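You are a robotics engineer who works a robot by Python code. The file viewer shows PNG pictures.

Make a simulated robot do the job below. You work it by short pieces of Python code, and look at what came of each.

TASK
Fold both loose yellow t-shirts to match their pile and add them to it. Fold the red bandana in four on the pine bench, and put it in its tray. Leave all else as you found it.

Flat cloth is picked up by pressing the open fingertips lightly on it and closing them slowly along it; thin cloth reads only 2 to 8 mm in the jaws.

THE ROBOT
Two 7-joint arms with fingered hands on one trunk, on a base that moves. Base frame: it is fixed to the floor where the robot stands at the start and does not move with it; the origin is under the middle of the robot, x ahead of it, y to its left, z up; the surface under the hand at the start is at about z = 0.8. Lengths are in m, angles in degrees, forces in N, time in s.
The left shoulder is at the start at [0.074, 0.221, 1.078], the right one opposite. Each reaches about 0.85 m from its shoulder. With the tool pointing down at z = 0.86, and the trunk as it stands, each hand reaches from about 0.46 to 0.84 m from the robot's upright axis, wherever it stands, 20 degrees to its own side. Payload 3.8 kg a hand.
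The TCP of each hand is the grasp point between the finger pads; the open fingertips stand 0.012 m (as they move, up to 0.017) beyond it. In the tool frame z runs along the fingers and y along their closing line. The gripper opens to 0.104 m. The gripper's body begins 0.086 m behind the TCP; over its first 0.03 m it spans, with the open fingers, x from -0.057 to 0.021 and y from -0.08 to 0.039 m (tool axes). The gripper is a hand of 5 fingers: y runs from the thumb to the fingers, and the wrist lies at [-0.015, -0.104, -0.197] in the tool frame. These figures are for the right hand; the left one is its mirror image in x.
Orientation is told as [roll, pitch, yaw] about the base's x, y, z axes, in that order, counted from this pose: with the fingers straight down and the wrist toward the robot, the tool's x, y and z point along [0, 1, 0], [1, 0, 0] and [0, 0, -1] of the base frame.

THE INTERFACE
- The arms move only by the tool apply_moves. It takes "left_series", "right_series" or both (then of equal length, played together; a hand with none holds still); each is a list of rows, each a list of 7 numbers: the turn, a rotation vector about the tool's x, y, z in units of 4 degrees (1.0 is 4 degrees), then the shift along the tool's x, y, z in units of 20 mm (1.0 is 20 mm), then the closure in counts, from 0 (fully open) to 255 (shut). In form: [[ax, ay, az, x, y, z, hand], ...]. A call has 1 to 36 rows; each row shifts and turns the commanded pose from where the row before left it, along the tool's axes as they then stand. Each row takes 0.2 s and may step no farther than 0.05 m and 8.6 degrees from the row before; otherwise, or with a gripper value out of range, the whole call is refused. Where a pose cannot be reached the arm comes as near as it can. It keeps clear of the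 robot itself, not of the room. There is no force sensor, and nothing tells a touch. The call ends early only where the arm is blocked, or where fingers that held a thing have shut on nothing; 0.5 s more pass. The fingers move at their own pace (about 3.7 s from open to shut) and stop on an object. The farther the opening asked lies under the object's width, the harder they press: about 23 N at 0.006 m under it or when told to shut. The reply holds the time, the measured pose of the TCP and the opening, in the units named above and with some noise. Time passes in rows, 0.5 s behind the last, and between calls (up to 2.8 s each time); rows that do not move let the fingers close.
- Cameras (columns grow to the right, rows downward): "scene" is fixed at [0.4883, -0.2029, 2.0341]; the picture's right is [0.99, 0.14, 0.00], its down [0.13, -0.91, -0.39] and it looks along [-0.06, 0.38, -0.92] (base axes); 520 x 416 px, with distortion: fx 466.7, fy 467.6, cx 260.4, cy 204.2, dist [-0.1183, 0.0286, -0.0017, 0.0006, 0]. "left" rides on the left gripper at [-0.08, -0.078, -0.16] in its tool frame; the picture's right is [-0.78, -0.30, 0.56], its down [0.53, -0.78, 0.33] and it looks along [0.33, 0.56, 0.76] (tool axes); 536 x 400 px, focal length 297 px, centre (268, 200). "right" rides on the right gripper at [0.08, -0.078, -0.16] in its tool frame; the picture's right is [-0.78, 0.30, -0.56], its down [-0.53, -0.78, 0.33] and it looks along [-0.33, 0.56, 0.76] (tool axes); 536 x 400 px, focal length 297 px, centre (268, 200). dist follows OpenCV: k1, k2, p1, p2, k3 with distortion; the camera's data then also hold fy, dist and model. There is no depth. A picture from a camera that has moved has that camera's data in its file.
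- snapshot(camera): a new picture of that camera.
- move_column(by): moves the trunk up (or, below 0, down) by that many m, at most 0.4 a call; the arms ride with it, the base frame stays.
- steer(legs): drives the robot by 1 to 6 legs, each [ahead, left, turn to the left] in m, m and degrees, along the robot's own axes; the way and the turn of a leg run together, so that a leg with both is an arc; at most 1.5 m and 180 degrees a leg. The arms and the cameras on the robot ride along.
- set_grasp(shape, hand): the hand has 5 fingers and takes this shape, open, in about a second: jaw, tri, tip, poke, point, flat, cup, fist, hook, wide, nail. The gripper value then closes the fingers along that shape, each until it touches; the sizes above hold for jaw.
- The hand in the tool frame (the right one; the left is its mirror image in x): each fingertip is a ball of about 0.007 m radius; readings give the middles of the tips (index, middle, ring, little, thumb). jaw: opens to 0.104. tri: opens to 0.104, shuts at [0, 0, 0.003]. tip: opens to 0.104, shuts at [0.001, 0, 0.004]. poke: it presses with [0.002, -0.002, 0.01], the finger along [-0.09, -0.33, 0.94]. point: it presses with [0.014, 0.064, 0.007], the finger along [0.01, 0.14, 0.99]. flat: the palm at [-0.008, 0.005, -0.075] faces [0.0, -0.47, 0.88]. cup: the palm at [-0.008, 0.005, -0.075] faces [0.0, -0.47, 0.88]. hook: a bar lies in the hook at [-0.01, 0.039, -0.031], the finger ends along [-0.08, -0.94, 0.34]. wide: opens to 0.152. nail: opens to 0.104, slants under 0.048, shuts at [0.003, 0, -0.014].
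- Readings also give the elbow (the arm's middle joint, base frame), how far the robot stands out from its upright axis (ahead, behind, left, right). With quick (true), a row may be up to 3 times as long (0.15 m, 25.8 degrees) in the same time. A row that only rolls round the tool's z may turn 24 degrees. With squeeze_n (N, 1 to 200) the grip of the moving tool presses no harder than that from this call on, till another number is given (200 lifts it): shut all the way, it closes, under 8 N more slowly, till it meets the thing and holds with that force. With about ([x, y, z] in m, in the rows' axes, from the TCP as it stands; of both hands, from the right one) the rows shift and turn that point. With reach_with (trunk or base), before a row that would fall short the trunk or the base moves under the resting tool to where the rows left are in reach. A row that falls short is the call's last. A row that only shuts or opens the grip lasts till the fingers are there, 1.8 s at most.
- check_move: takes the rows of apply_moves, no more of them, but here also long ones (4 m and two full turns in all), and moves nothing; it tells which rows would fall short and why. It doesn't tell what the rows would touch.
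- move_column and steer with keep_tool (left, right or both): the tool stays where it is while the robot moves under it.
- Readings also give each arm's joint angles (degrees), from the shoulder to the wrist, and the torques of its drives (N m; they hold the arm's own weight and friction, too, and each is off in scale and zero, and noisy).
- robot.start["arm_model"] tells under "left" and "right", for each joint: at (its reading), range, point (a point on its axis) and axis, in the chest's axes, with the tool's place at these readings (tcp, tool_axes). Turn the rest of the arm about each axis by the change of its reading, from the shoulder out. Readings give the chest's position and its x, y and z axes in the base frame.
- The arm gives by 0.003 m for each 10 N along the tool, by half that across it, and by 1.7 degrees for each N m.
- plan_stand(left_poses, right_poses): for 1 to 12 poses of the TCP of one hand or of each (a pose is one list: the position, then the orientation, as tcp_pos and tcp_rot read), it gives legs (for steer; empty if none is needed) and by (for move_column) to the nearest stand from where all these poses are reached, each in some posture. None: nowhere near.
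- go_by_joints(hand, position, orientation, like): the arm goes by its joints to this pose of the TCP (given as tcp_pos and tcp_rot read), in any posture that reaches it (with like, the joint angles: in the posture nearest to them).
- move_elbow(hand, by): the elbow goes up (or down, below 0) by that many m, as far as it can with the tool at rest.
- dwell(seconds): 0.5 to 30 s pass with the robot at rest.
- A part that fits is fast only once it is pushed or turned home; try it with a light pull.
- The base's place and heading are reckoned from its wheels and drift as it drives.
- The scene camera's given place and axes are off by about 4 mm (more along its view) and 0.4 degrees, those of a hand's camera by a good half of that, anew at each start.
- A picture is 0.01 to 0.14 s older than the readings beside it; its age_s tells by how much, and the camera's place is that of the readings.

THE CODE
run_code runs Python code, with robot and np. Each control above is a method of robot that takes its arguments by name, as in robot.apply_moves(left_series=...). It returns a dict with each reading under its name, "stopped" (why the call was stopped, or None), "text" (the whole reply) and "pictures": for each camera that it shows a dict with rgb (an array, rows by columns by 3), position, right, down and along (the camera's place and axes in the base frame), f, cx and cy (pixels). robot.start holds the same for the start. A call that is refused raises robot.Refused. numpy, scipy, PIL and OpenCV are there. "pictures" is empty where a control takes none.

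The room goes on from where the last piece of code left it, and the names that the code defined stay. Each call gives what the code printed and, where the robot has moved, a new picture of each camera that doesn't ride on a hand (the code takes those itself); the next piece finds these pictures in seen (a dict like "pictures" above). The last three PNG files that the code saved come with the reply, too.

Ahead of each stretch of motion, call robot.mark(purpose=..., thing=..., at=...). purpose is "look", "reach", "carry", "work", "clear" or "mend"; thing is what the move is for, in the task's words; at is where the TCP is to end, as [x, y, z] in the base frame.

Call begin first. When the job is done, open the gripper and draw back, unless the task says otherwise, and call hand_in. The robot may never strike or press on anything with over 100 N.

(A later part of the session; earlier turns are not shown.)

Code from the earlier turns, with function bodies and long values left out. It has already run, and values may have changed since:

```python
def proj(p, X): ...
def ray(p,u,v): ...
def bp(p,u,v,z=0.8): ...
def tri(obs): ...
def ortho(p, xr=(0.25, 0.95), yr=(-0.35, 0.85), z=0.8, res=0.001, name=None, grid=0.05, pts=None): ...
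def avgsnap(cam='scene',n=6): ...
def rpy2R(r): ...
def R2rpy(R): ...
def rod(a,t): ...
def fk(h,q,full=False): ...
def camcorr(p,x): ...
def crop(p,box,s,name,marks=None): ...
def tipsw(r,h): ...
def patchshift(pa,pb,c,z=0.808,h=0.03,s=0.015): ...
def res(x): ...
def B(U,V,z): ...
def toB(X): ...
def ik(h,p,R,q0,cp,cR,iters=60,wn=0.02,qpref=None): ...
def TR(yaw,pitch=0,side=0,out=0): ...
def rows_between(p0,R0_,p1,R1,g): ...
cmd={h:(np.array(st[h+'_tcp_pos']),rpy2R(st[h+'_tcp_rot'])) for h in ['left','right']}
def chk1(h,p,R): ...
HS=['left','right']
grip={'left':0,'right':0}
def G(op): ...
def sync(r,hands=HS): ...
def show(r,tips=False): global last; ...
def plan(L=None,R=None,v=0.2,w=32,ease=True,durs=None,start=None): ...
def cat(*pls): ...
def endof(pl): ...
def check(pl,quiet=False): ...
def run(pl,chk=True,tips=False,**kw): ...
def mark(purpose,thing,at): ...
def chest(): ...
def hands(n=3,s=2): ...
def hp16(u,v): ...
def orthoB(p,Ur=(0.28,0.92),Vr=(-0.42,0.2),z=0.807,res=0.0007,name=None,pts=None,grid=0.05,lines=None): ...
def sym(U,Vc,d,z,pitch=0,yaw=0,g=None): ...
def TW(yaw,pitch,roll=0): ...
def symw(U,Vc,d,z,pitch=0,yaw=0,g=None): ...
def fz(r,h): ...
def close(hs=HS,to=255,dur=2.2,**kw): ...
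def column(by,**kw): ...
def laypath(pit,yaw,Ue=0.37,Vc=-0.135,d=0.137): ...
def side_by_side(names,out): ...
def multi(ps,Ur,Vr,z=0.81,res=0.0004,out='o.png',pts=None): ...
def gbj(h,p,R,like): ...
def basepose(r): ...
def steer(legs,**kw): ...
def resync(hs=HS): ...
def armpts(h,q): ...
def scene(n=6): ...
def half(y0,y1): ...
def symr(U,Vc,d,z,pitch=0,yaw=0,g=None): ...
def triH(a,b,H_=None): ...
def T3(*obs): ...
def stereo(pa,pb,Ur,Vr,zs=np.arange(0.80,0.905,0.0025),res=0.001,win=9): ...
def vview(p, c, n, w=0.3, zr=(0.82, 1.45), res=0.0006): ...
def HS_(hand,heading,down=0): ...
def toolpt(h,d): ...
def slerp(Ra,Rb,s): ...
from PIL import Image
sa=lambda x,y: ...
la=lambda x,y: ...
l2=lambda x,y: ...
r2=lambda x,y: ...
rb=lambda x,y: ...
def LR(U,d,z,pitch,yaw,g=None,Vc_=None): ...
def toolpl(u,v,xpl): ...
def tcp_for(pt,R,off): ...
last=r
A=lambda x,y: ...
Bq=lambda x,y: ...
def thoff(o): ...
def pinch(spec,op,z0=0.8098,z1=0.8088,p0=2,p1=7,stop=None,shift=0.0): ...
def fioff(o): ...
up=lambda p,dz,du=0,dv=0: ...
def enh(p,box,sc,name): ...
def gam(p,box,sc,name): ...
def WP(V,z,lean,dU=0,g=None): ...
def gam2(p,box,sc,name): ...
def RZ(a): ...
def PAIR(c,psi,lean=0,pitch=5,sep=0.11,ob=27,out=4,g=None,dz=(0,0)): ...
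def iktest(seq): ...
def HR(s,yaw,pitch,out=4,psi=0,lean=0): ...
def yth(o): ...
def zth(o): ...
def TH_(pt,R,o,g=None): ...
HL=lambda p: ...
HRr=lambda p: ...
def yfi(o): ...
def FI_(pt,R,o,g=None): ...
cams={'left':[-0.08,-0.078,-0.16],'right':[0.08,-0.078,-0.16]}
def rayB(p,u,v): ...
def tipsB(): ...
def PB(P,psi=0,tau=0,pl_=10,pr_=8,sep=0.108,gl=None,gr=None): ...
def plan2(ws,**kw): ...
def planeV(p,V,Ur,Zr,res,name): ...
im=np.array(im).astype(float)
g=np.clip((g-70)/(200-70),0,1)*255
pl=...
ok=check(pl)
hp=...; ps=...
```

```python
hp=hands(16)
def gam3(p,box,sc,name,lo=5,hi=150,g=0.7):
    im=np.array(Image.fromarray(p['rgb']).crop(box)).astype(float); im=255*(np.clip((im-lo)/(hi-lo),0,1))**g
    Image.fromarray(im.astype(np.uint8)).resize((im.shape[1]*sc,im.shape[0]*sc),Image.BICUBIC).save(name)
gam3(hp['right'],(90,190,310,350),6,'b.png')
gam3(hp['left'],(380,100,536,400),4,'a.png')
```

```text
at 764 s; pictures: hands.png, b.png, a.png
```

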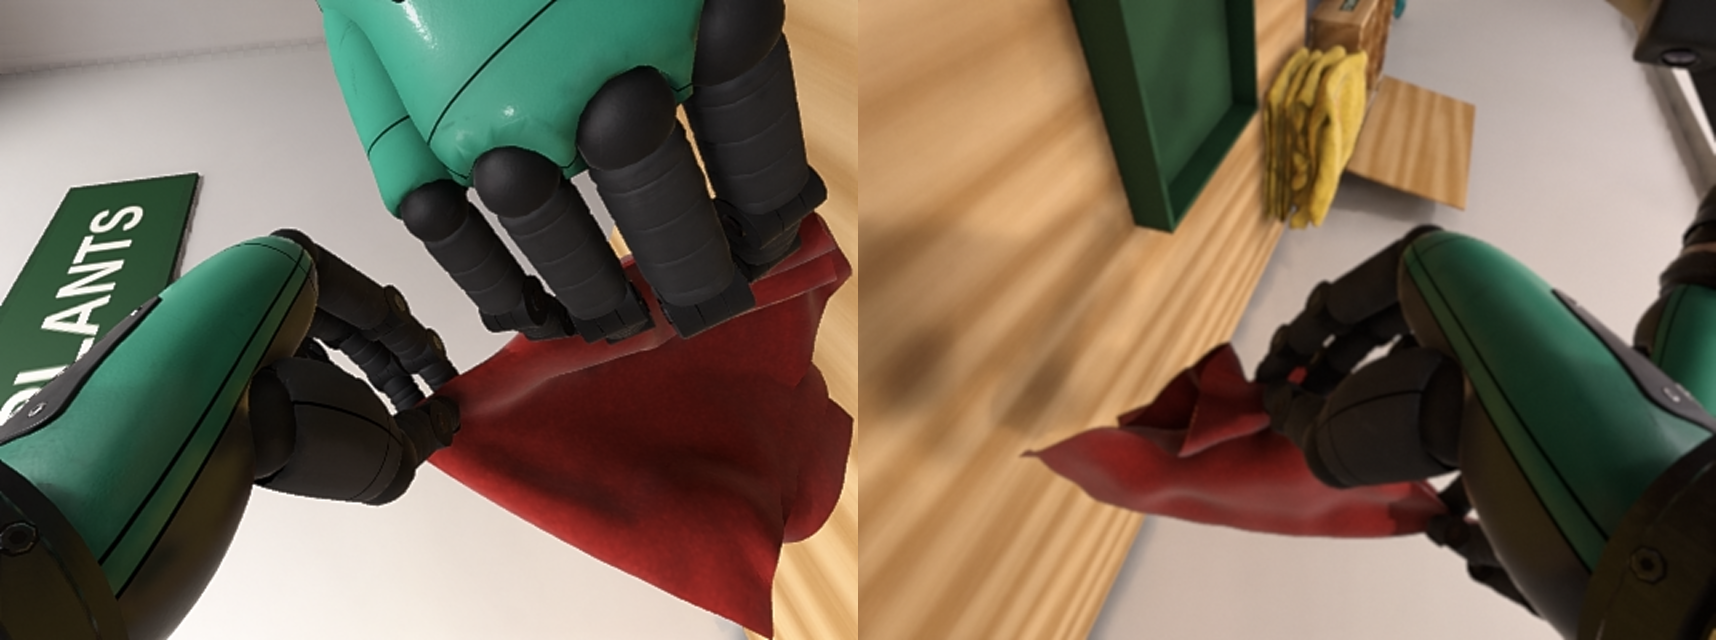

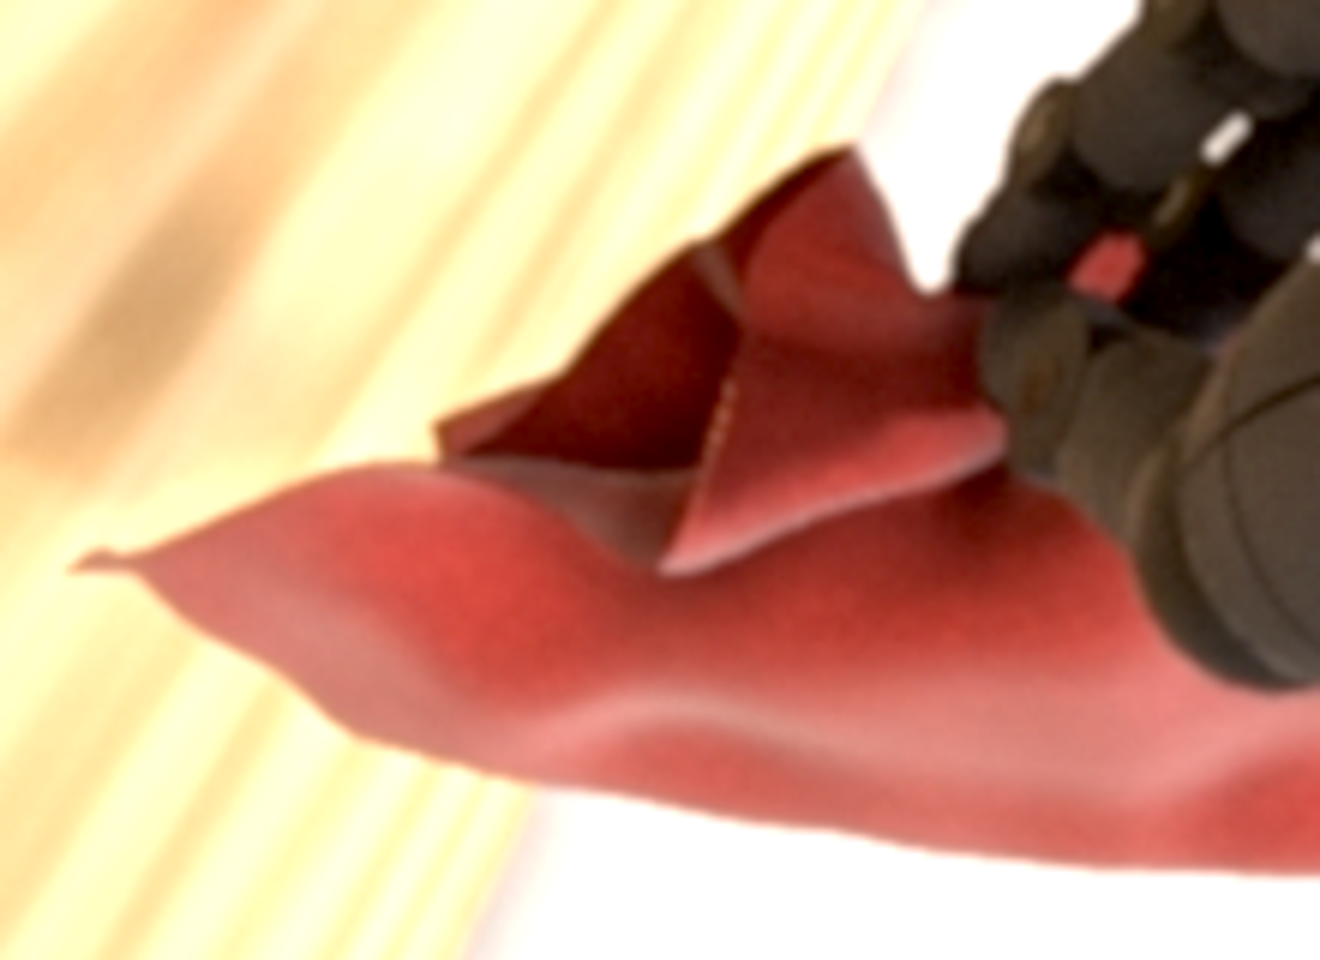

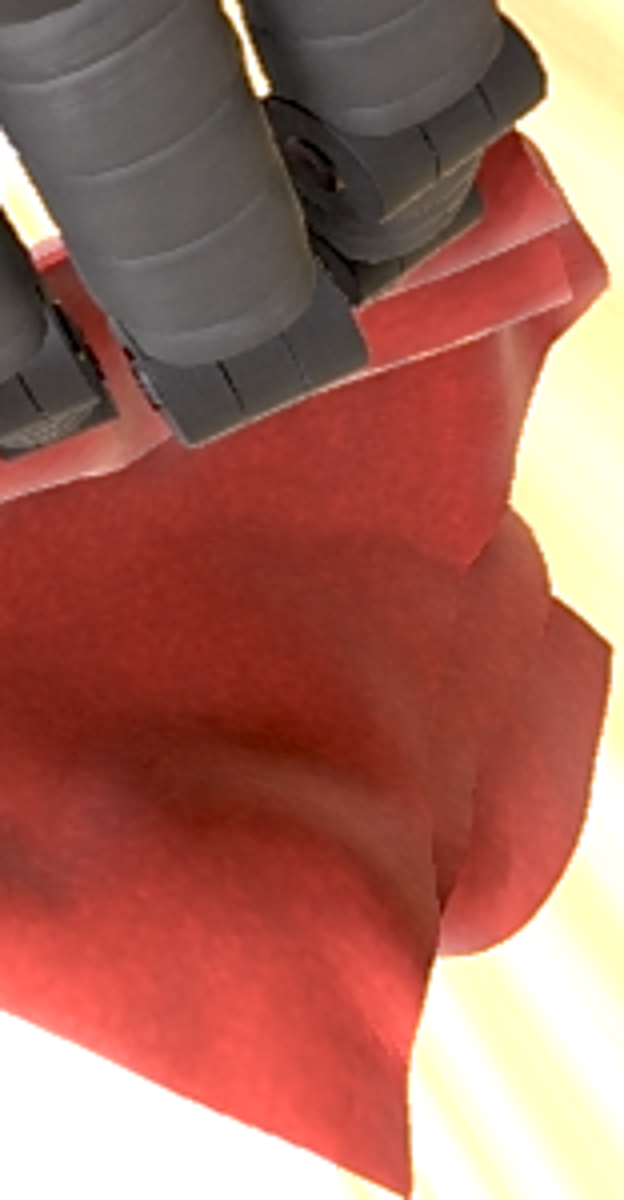

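```python
ps=scene(24)
gam2(ps,(255,230,350,315),11,'s.png')
gam3(hp['right'],(90,255,190,315),12,'b.png')
print('tipA',T3((hp['right'],101.7,285),(ps,296.5,301.4)))
for nm,px in dict(tipA=(101.7,285),tipB=(112,285),Btip=(162.5,261.5),corner=(232,214.5),kink=(201,285)).items():
    o,d=rayB(hp['right'],px[0]-.5,px[1]-.5); print(nm,[np.round(o+d*(z-o[2])/d[2],3).tolist() for z in (0.83,0.85,0.87,0.9,0.93,0.96)])
print(toB(hp['right']['position']),toB(hp['left']['position']))
```

```text
tipA (array([ 0.547, -0.073,  0.841]), [(np.float64(-1.9), np.float64(2.4)), (np.float64(-0.2), np.float64(-0.9))])
tipA [[0.564, -0.067, 0.83], [0.534, -0.075, 0.85], [0.504, -0.082, 0.87], [0.459, -0.094, 0.9], [0.415, -0.106, 0.93], [0.37, -0.118, 0.96]]
tipB [[0.578, -0.06, 0.83], [0.546, -0.069, 0.85], [0.515, -0.077, 0.87], [0.468, -0.09, 0.9], [0.421, -0.103, 0.93], [0.374, -0.116, 0.96]]
Btip [[0.643, 0.003, 0.83], [0.604, -0.012, 0.85], [0.565, -0.028, 0.87], [0.507, -0.052, 0.9], [0.449, -0.076, 0.93], [0.391, -0.099, 0.96]]
corner [[0.806, 0.213, 0.83], [0.748, 0.173, 0.85], [0.691, 0.134, 0.87], [0.605, 0.074, 0.9], [0.519, 0.015, 0.93], [0.434, -0.044, 0.96]]
kink [[0.82, 0.054, 0.83], [0.761, 0.032, 0.85], [0.702, 0.011, 0.87], [0.614, -0.022, 0.9], [0.525, -0.054, 0.93], [0.437, -0.086, 0.96]]
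[ 0.30125662 -0.13572968  1.0062    ] [0.36737477 0.05793134 1.0828    ]
at 764 s; pictures: s.png, b.png
```

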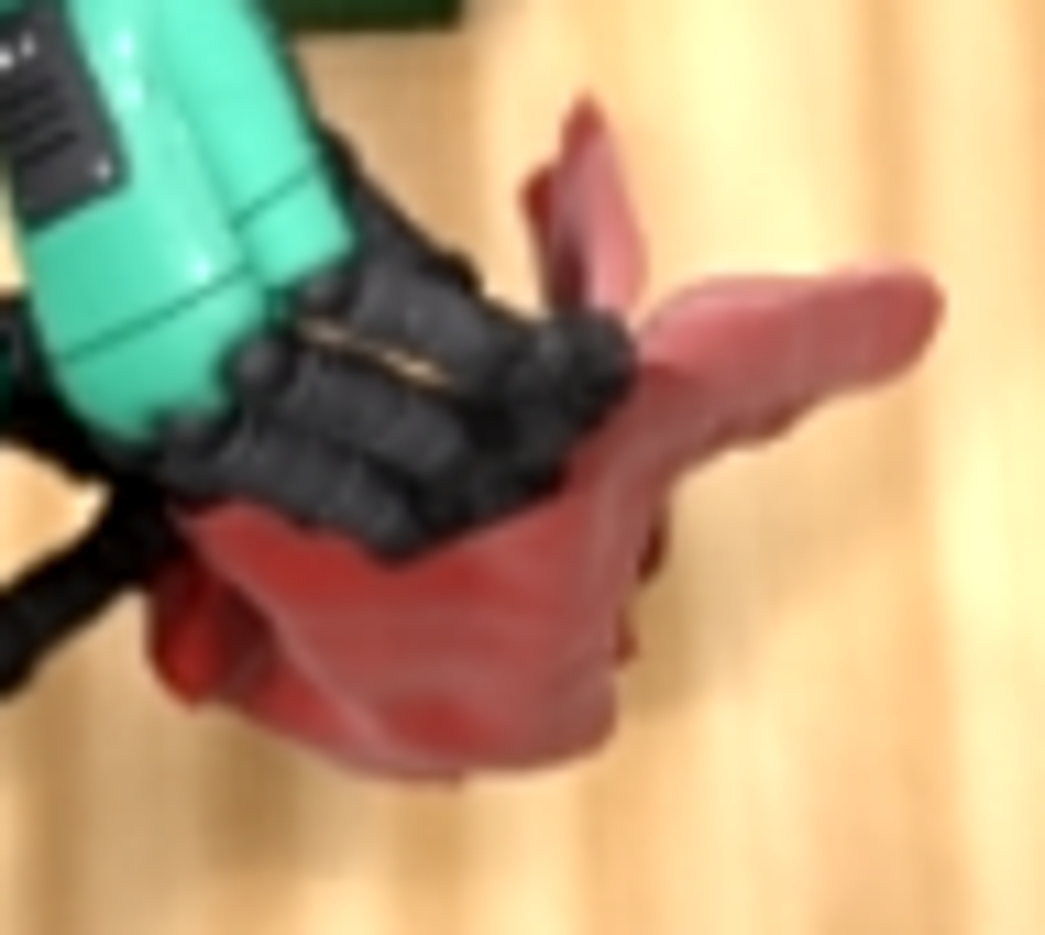

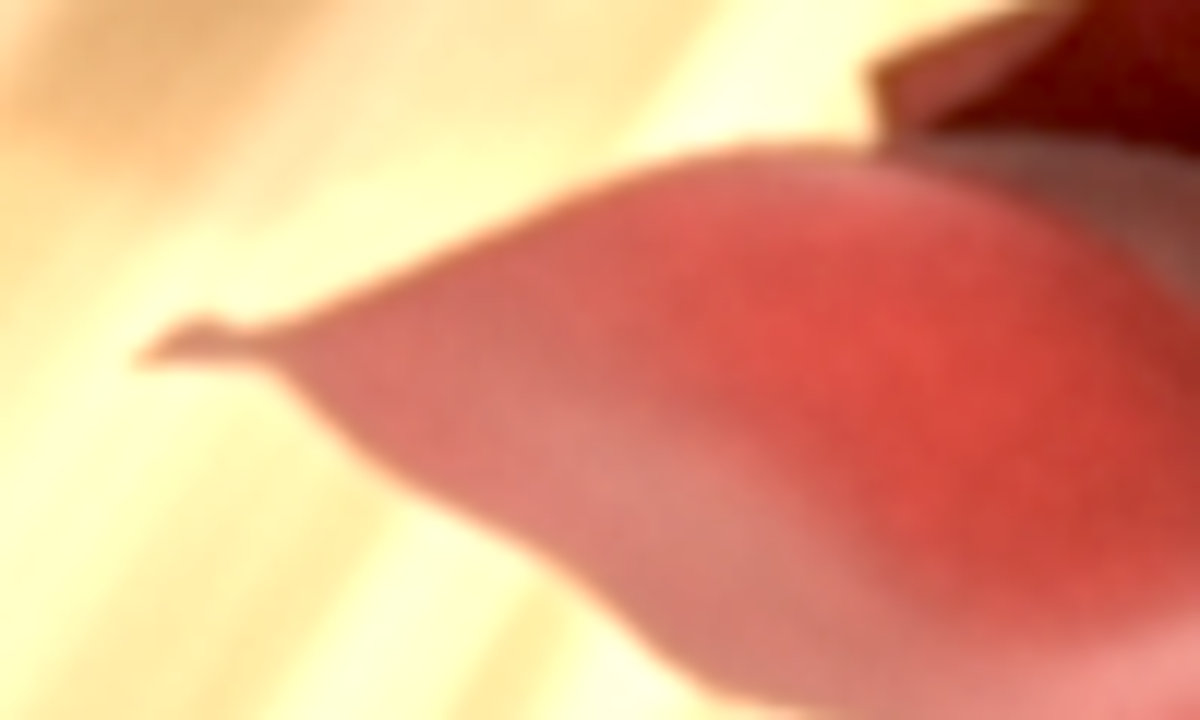

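```python
pl=plan2([PB((0.472,-0.045,0.990),0,44,10,4)],v=0.06,w=15)
r=run(pl,tips=True)
ps=scene(16)
hp=hands(12)
gam3(hp['right'],(90,190,310,350),6,'b.png')
gam2(ps,(255,230,350,315),11,'s.png')
```

```text
t 765.8 stopped None chest [-0.0059, 0.0668, 1.087] base [-0.0384, 0.0624, 10.9]
  left B [ 0.5483 -0.0457  1.0661] err mm [-1.4 -0.7  1.1] deg [0.1 0.2 0.5] gap 0.0048 q [85.8, 14.5, -49.9, 98.1, 59.7, -66.9, -38.3] tq [14.56, -0.76, 6.85, 2.61, -0.22, 1.13, 0.19]
     tips [[-0.0057, 0.0113, 0.0044], [0.0107, 0.009, 0.0034], [0.0282, 0.0057, 0.0011], [0.0429, 0.007, -0.0113], [-0.0011, -0.0033, 0.0011]]
  right B [ 0.4725 -0.0444  0.9899] err mm [ 0.5  0.6 -0.1] deg [-0.   0.2  0.4] gap 0.004 q [87.5, 70.1, -61.7, 130.2, 87.5, -48.6, -47.8] tq [9.36, 1.2, 4.96, 0.58, -0.19, 1.15, 0.04]
     tips [[0.0079, 0.0112, 0.0045], [-0.0106, 0.0087, 0.0019], [-0.0278, 0.0041, 0.0003], [-0.0429, 0.0077, -0.013], [0.0012, 0.0023, -0.0005]]
at 766 s; pictures: scene, hands.png, b.png, s.png
```

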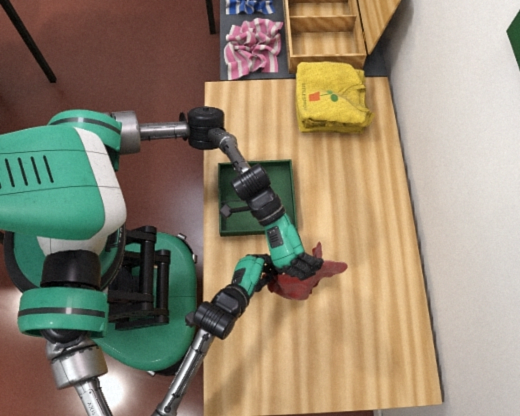

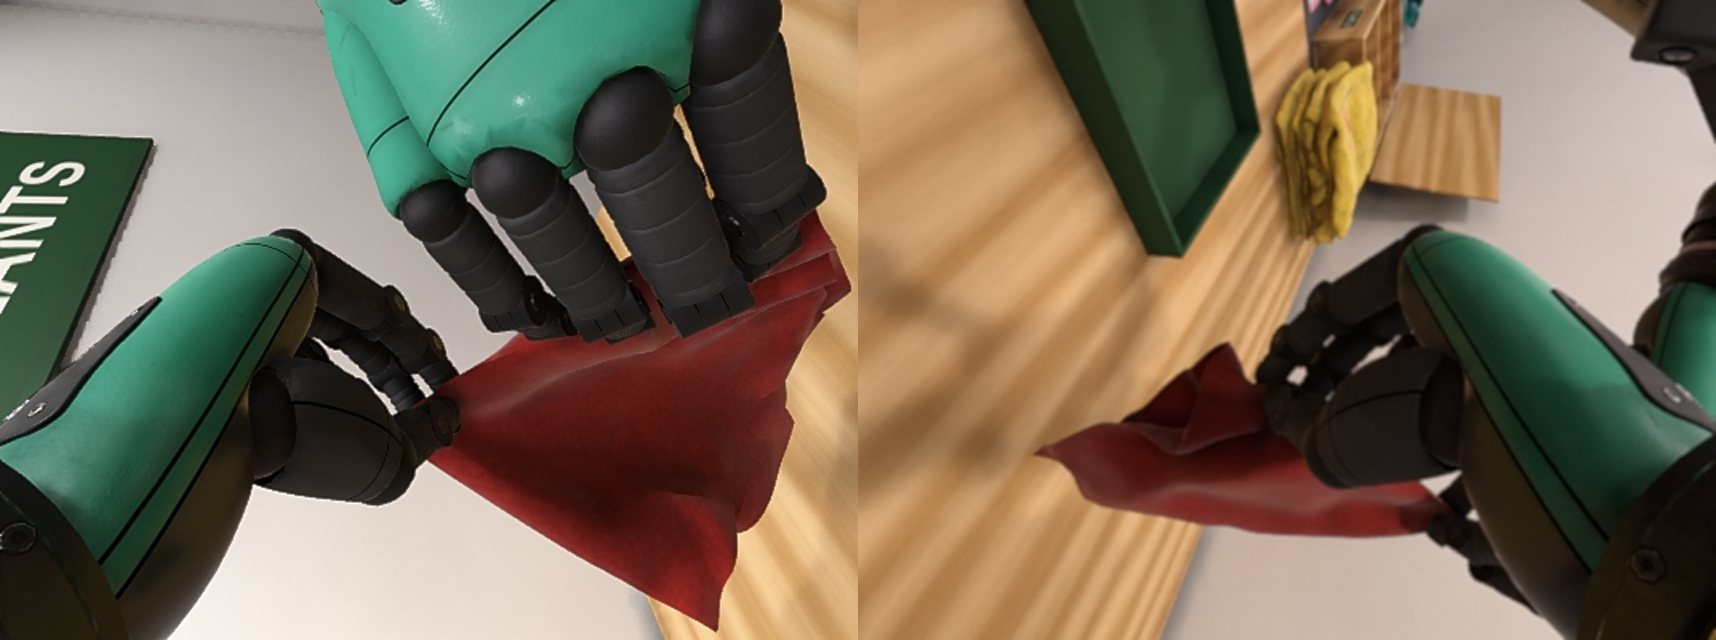

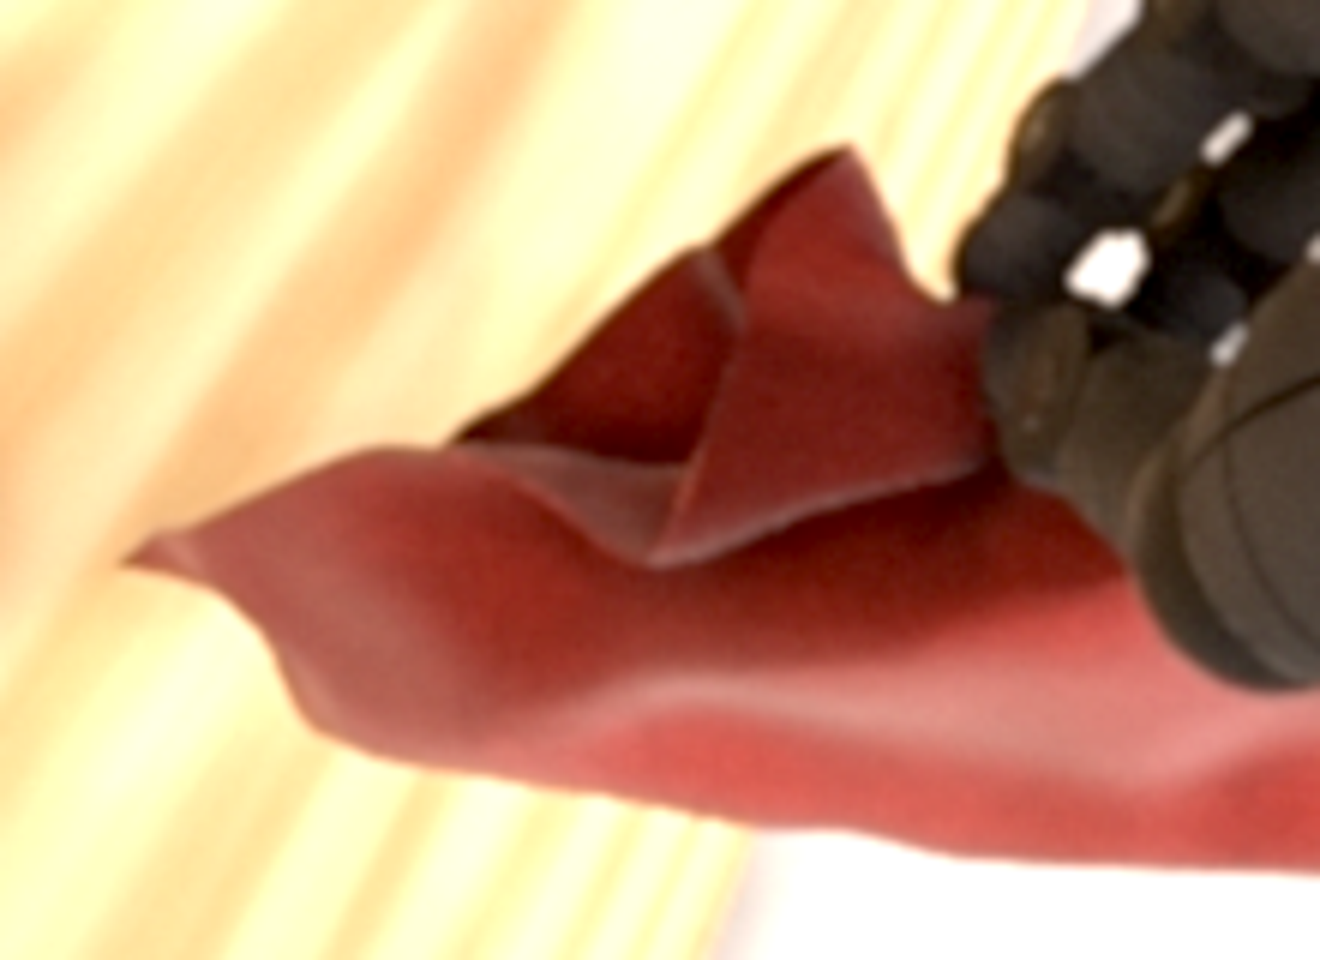

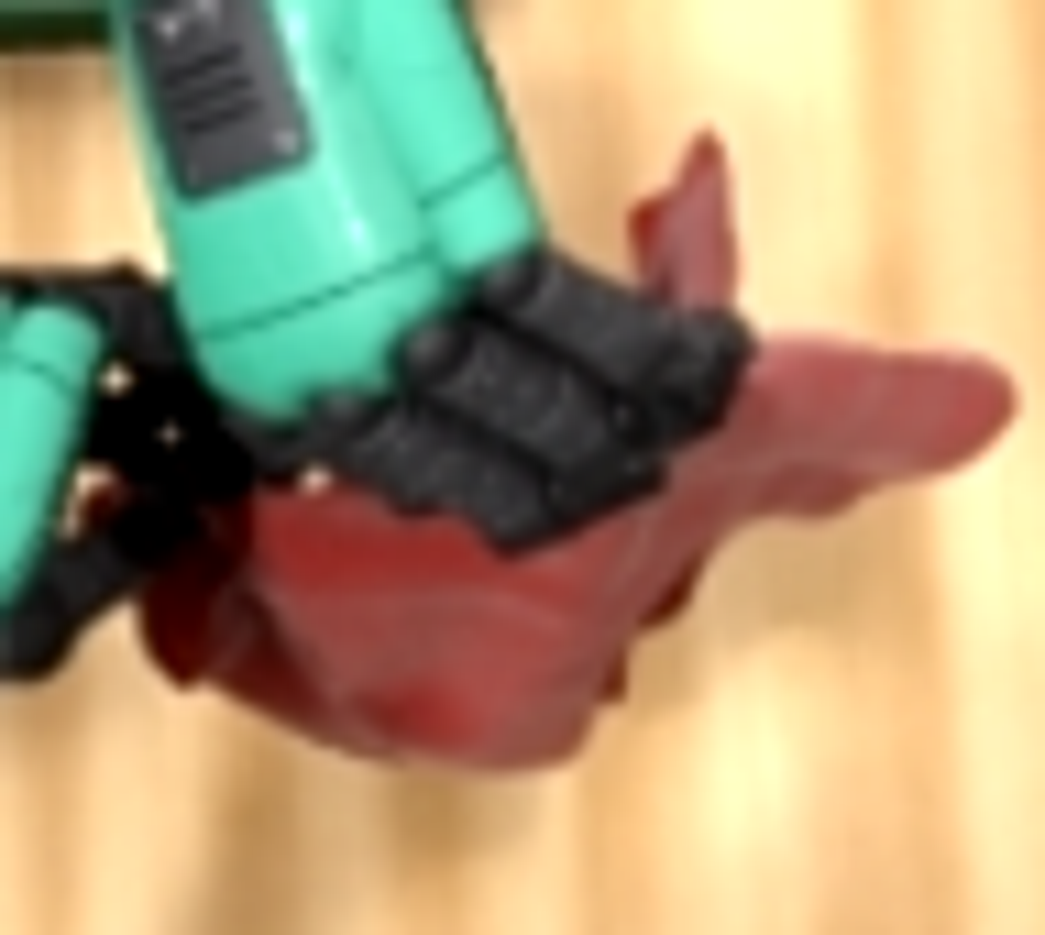

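```python
pl=plan2([PB((0.515,-0.045,0.965),0,74,10,4)],v=0.06,w=22)
if check(pl):
    r=run(pl,tips=True)
    ps=scene(16)
    hp=hands(12)
    gam3(hp['right'],(60,170,310,350),5,'b.png')
    gam2(ps,(255,225,350,315),11,'s.png')
```

```text
check 10 rows: every row is in reach
t 768.9 stopped None chest [-0.0057, 0.0667, 1.0869] base [-0.0384, 0.0624, 10.9]
  left B [ 0.5438 -0.0455  1.0697] err mm [-1.  -0.5  0.9] deg [-0.1  0.4  0.2] gap 0.0048 q [76.5, 21.4, -55.8, 114.1, 31.0, -50.9, -40.1] tq [13.95, -1.04, 7.77, 2.77, -0.6, 1.0, 0.19]
     tips [[-0.0057, 0.0113, 0.0044], [0.0107, 0.009, 0.0034], [0.0282, 0.0057, 0.0011], [0.0429, 0.007, -0.0113], [-0.0011, -0.0033, 0.0011]]
  right B [ 0.5151 -0.044   0.9644] err mm [ 0.1  1.  -0.6] deg [0.1 0.2 0.3] gap 0.0035 q [68.9, 73.3, -62.9, 134.6, 34.6, -23.0, -34.5] tq [9.13, 3.14, 4.56, 2.59, -0.13, 0.65, 0.06]
     tips [[0.0079, 0.0112, 0.0045], [-0.0109, 0.0069, 0.0025], [-0.0278, 0.0041, 0.0003], [-0.0414, 0.0055, -0.0134], [0.0012, 0.0023, -0.0005]]
at 769 s; pictures: scene, hands.png, b.png, s.png
```

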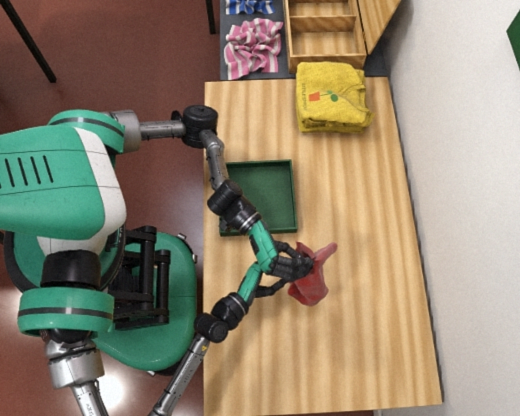

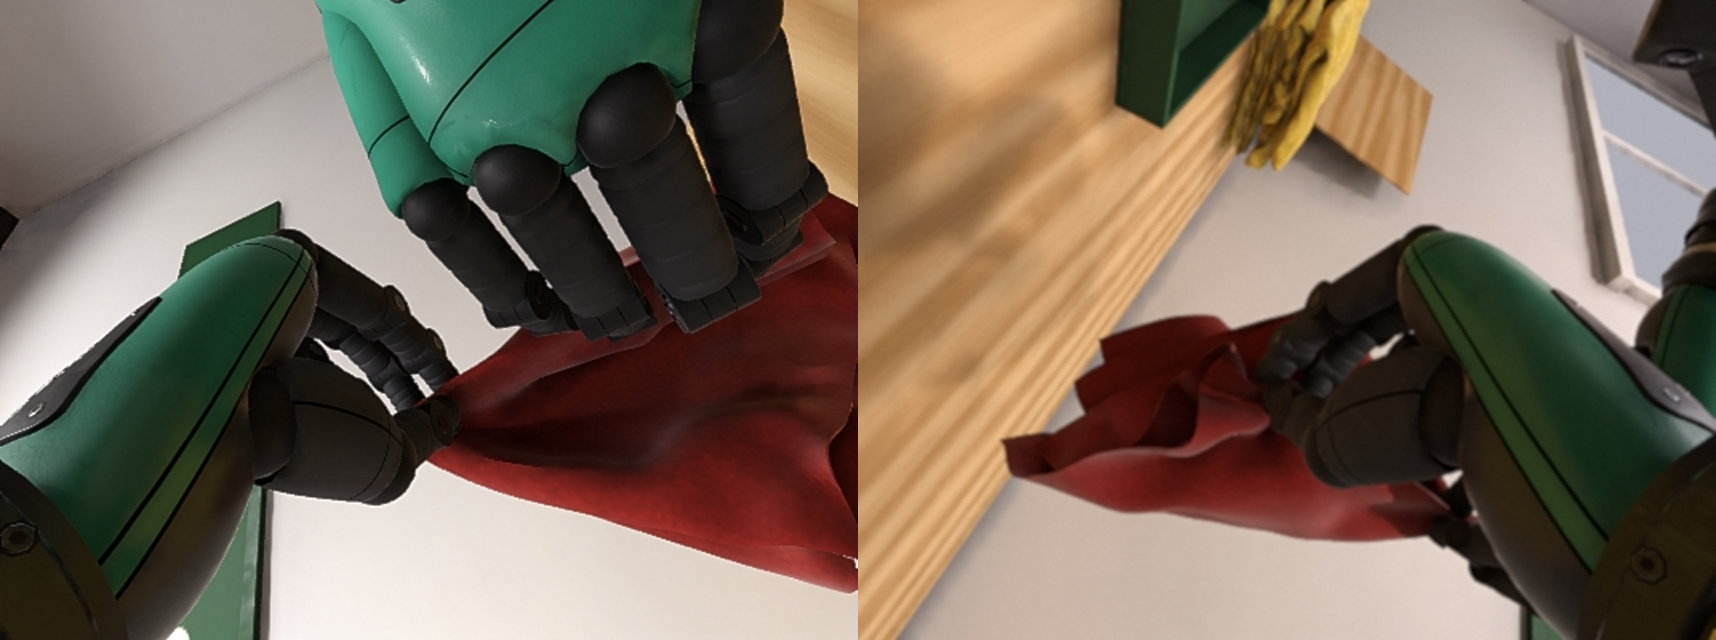

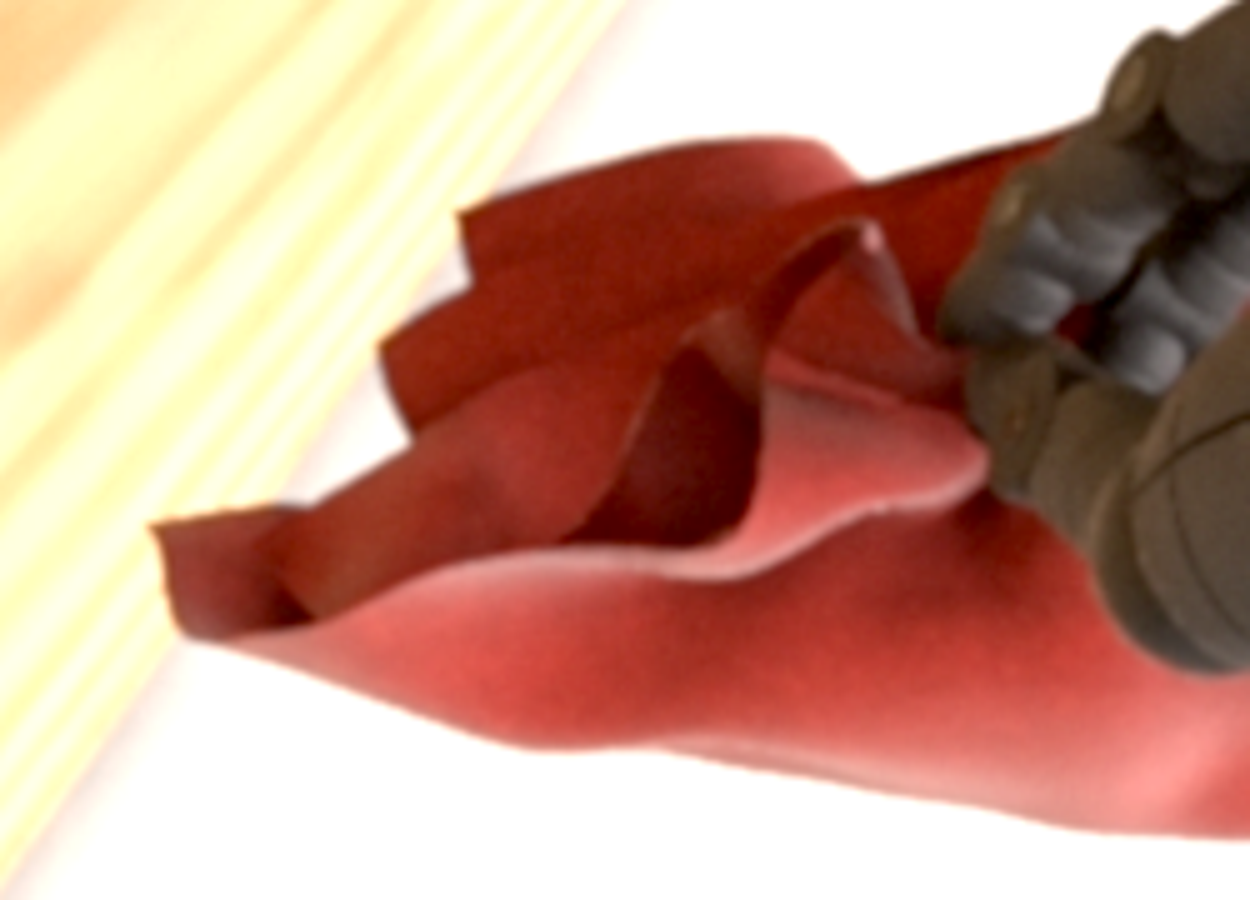

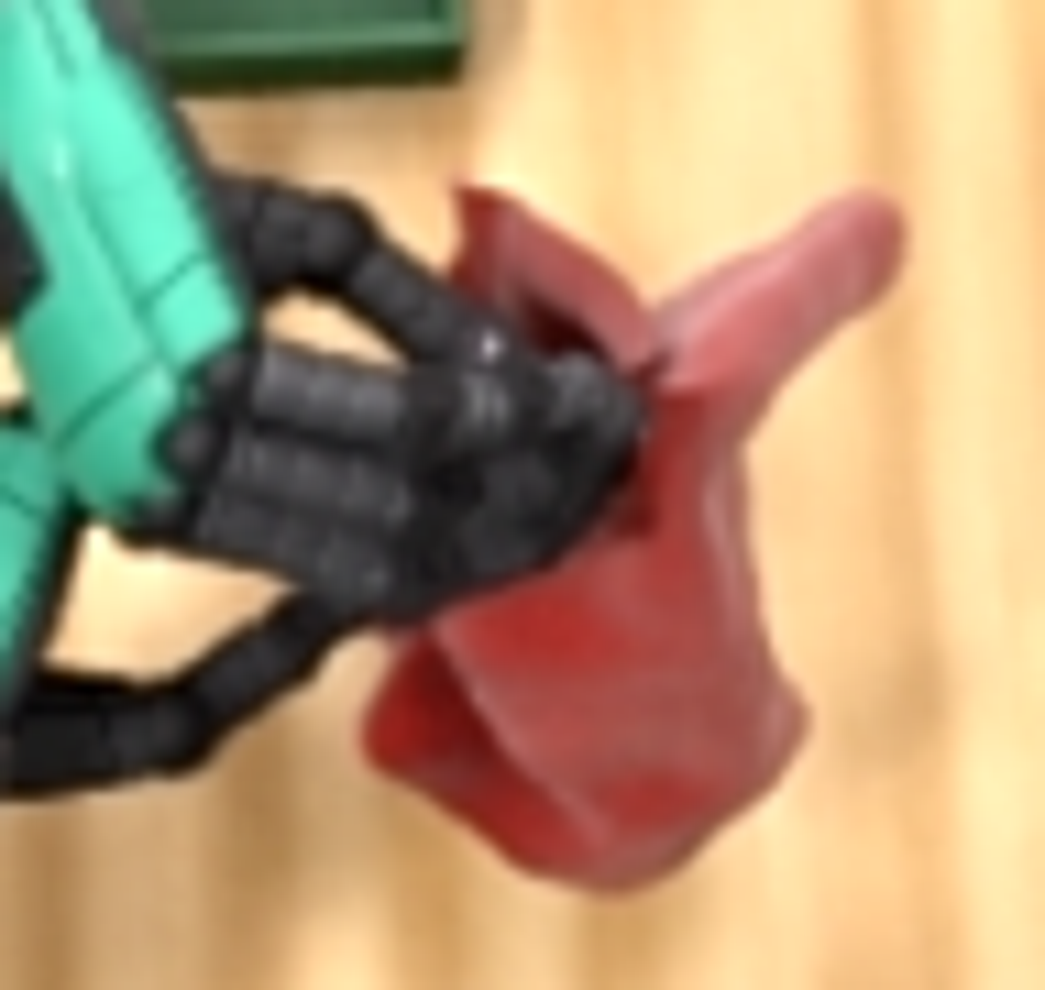

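```python
mark('mend','red bandana',(0.385,0.03,0.82))
pl=plan2([PB((0.44,-0.10,0.99),0,36,10,4),PB((0.376,-0.16,0.995),0,2,12,2)],v=0.12,w=30)
if check(pl):
    r=run(pl,tips=True)
    ps=scene(8)
    hp=hands(6)
    planeV(hp['left'],-0.155,(0.30,0.62),(0.76,1.05),0.0005,'/tmp/w/m0.bmp'); planeV(hp['right'],-0.165,(0.30,0.62),(0.76,1.05),0.0005,'/tmp/w/m1.bmp')
    side_by_side(['/tmp/w/m0.bmp','/tmp/w/m1.bmp'],'o.png')
    gam2(ps,(220,280,320,370),10,'s.png')
```

```text
check 15 rows: every row is in reach
t 772.6 stopped None chest [-0.0055, 0.0667, 1.0864] base [-0.0384, 0.0624, 10.9]
  left B [ 0.4825 -0.1602  0.9984] err mm [-1.5 -0.2 -0.4] deg [0.1 0.4 0.2] gap 0.0048 q [93.0, -3.3, -59.2, 69.5, 84.9, -68.8, -23.8] tq [16.05, 0.08, 7.08, 2.24, -0.16, 1.03, 0.13]
     tips [[-0.0072, 0.0111, 0.004], [0.0107, 0.009, 0.0034], [0.0282, 0.0057, 0.0011], [0.0429, 0.007, -0.0113], [-0.0011, -0.0033, 0.0011]]
  right B [ 0.3759 -0.1586  0.9944] err mm [-0.1  1.4 -0.6] deg [-0.2  0.2  0. ] gap 0.0015 q [89.7, 78.6, -56.5, 116.2, 127.1, -84.1, -51.5] tq [9.24, 1.28, 5.04, 1.06, 1.0, -0.01, 0.14]
     tips [[0.0089, 0.0089, 0.0037], [-0.0117, 0.0063, 0.0028], [-0.029, 0.0043, 0.0012], [-0.0418, 0.0047, -0.0127], [0.0012, 0.0023, -0.0005]]
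at 773 s; pictures: scene, hands.png, o.png, s.png
```

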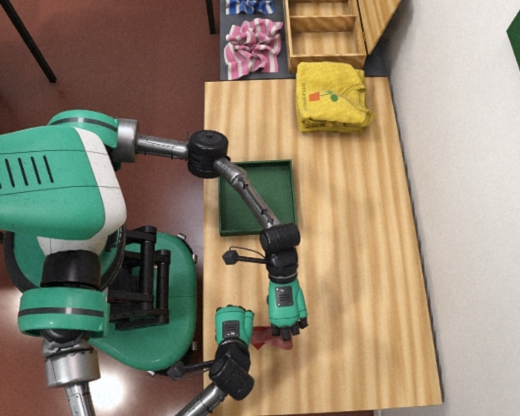

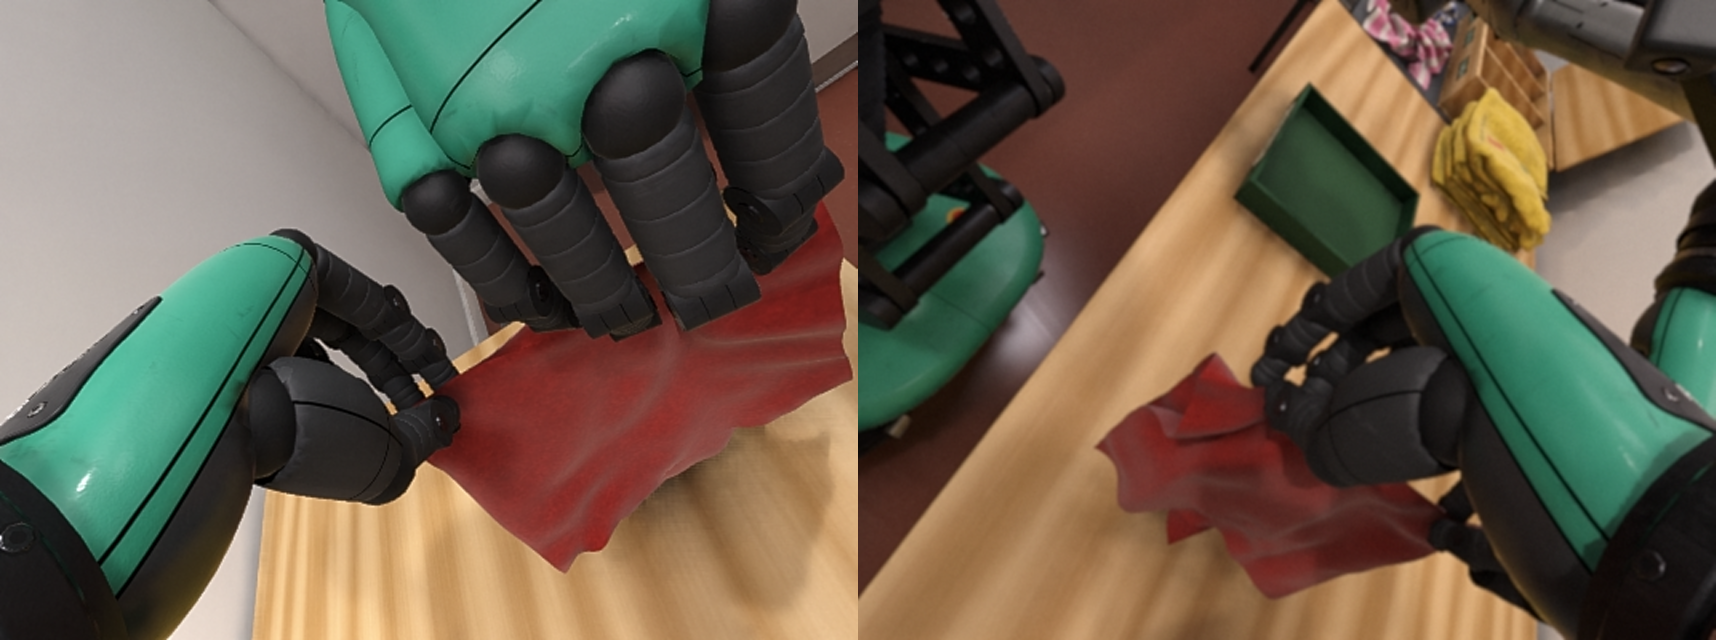

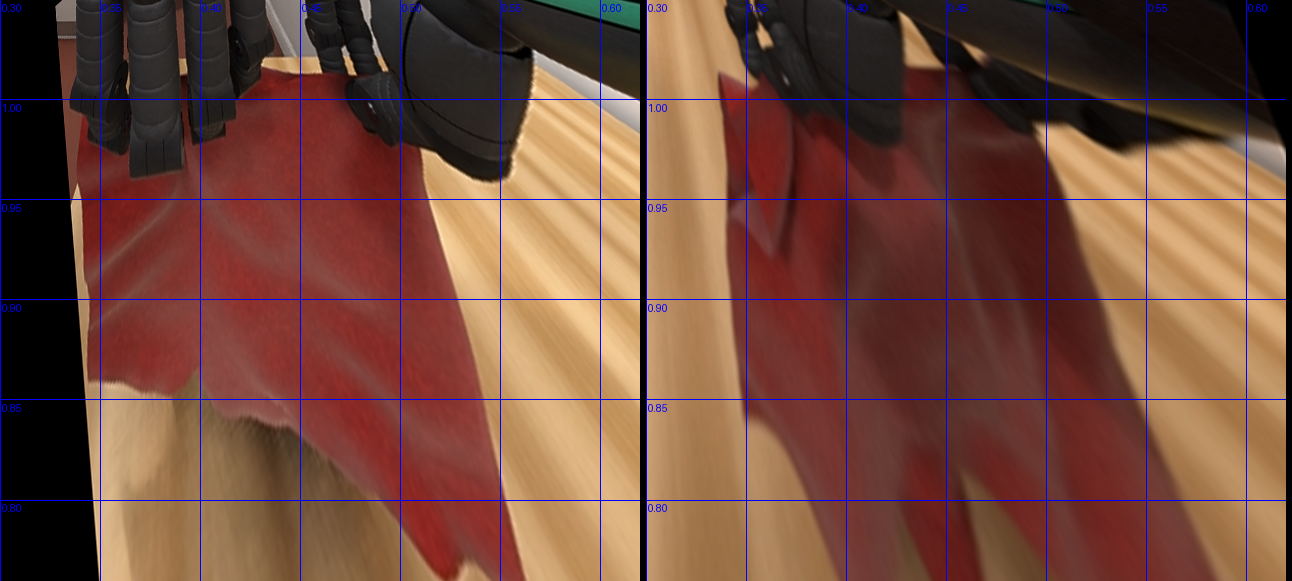

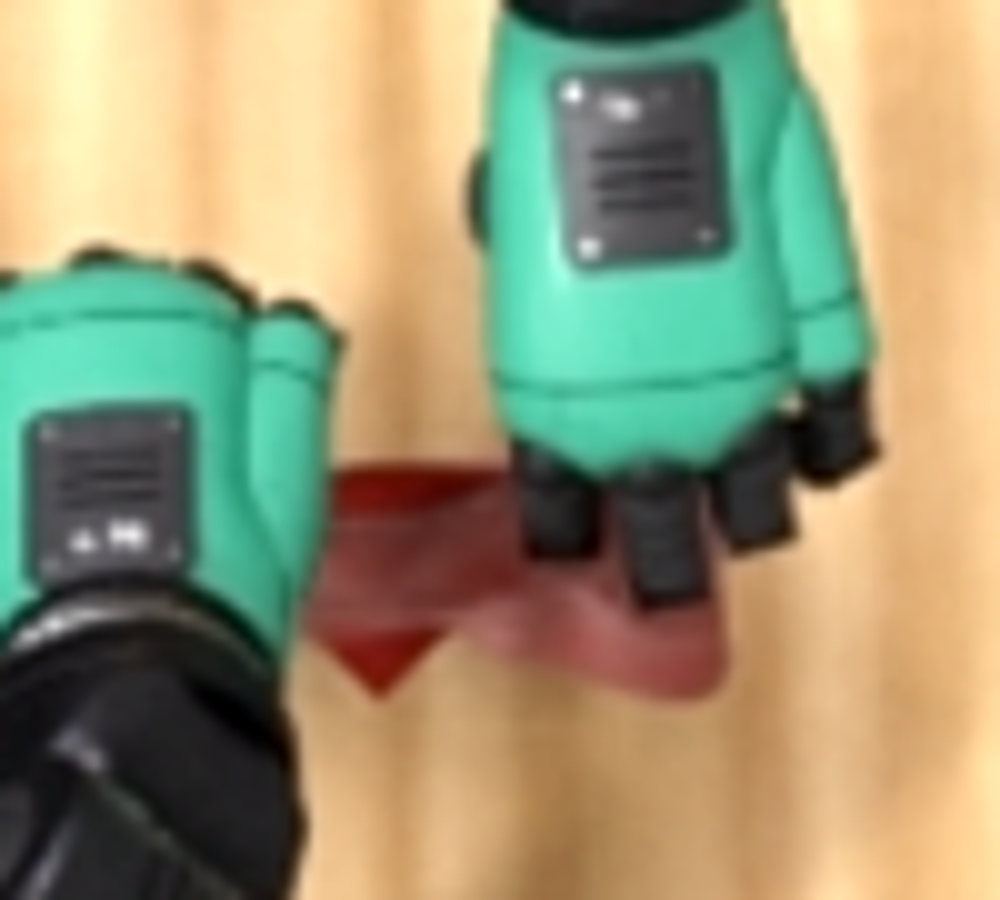

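```python
print(last['t'],[ (h,np.round(toB(cmd[h][0]),3).tolist(),grip[h]) for h in HS])
hp=hands(4)
for h in HS: print(h,np.round(toB(hp[h]['position']),3), np.round(toB(cmd[h][0]+cmd[h][1]@cams[h]),3))
```

```text
772.6 [('left', [0.484, -0.16, 0.999], 255.0), ('right', [0.376, -0.16, 0.995], 255.0)]
left [ 0.394 -0.052  1.136] [ 0.396 -0.053  1.136]
right [ 0.295 -0.246  1.149] [ 0.295 -0.247  1.149]
at 773 s; pictures: hands.png
```

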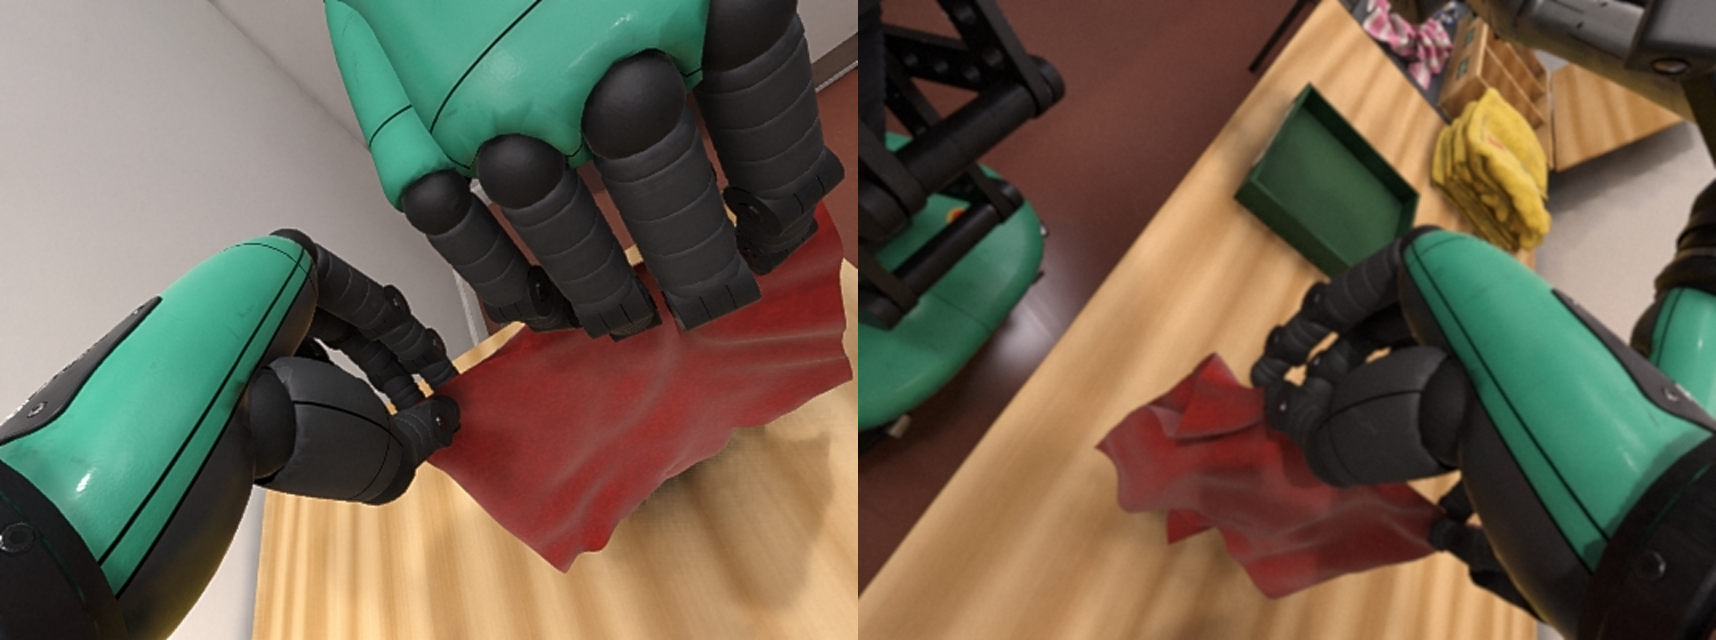

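```python
mark('mend','red bandana',(0.385,0.035,0.82))
pl=plan2([PB((0.378,-0.118,0.956),0,0,13,-3),PB((0.382,-0.052,0.902),0,0,13,-6),PB((0.385,0.003,0.853),0,0,11,-6),PB((0.385,0.036,0.820),0,0,10,-5)],v=0.09,w=20)
r=run(pl,tips=False)
ps=scene(12)
hp=hands(4)
orthoB(ps,(0.30,0.60),(-0.20,0.12),z=0.808,res=0.0004,name='s.png')
```

```text
t 777.2 stopped None chest [-0.0056, 0.0666, 1.0861] base [-0.0384, 0.0624, 10.9]
  left B [0.4943 0.0366 0.8212] err mm [1.3 0.6 1.2] deg [0.1 0.5 0.4] gap 0.0042 q [70.2, 29.3, -59.7, 90.6, 90.8, -64.4, -41.9] tq [13.66, 0.81, 6.98, 2.93, 0.09, 0.62, 0.05]
  right B [0.3853 0.0378 0.8194] err mm [ 0.3  1.8 -0.6] deg [0.1 0.2 0.1] gap 0.0015 q [83.0, 45.5, -77.4, 116.4, 90.5, -65.5, -26.3] tq [11.44, 0.09, 5.15, 3.9, 0.69, 0.53, 0.05]
at 777 s; pictures: scene, hands.png, s.png
```

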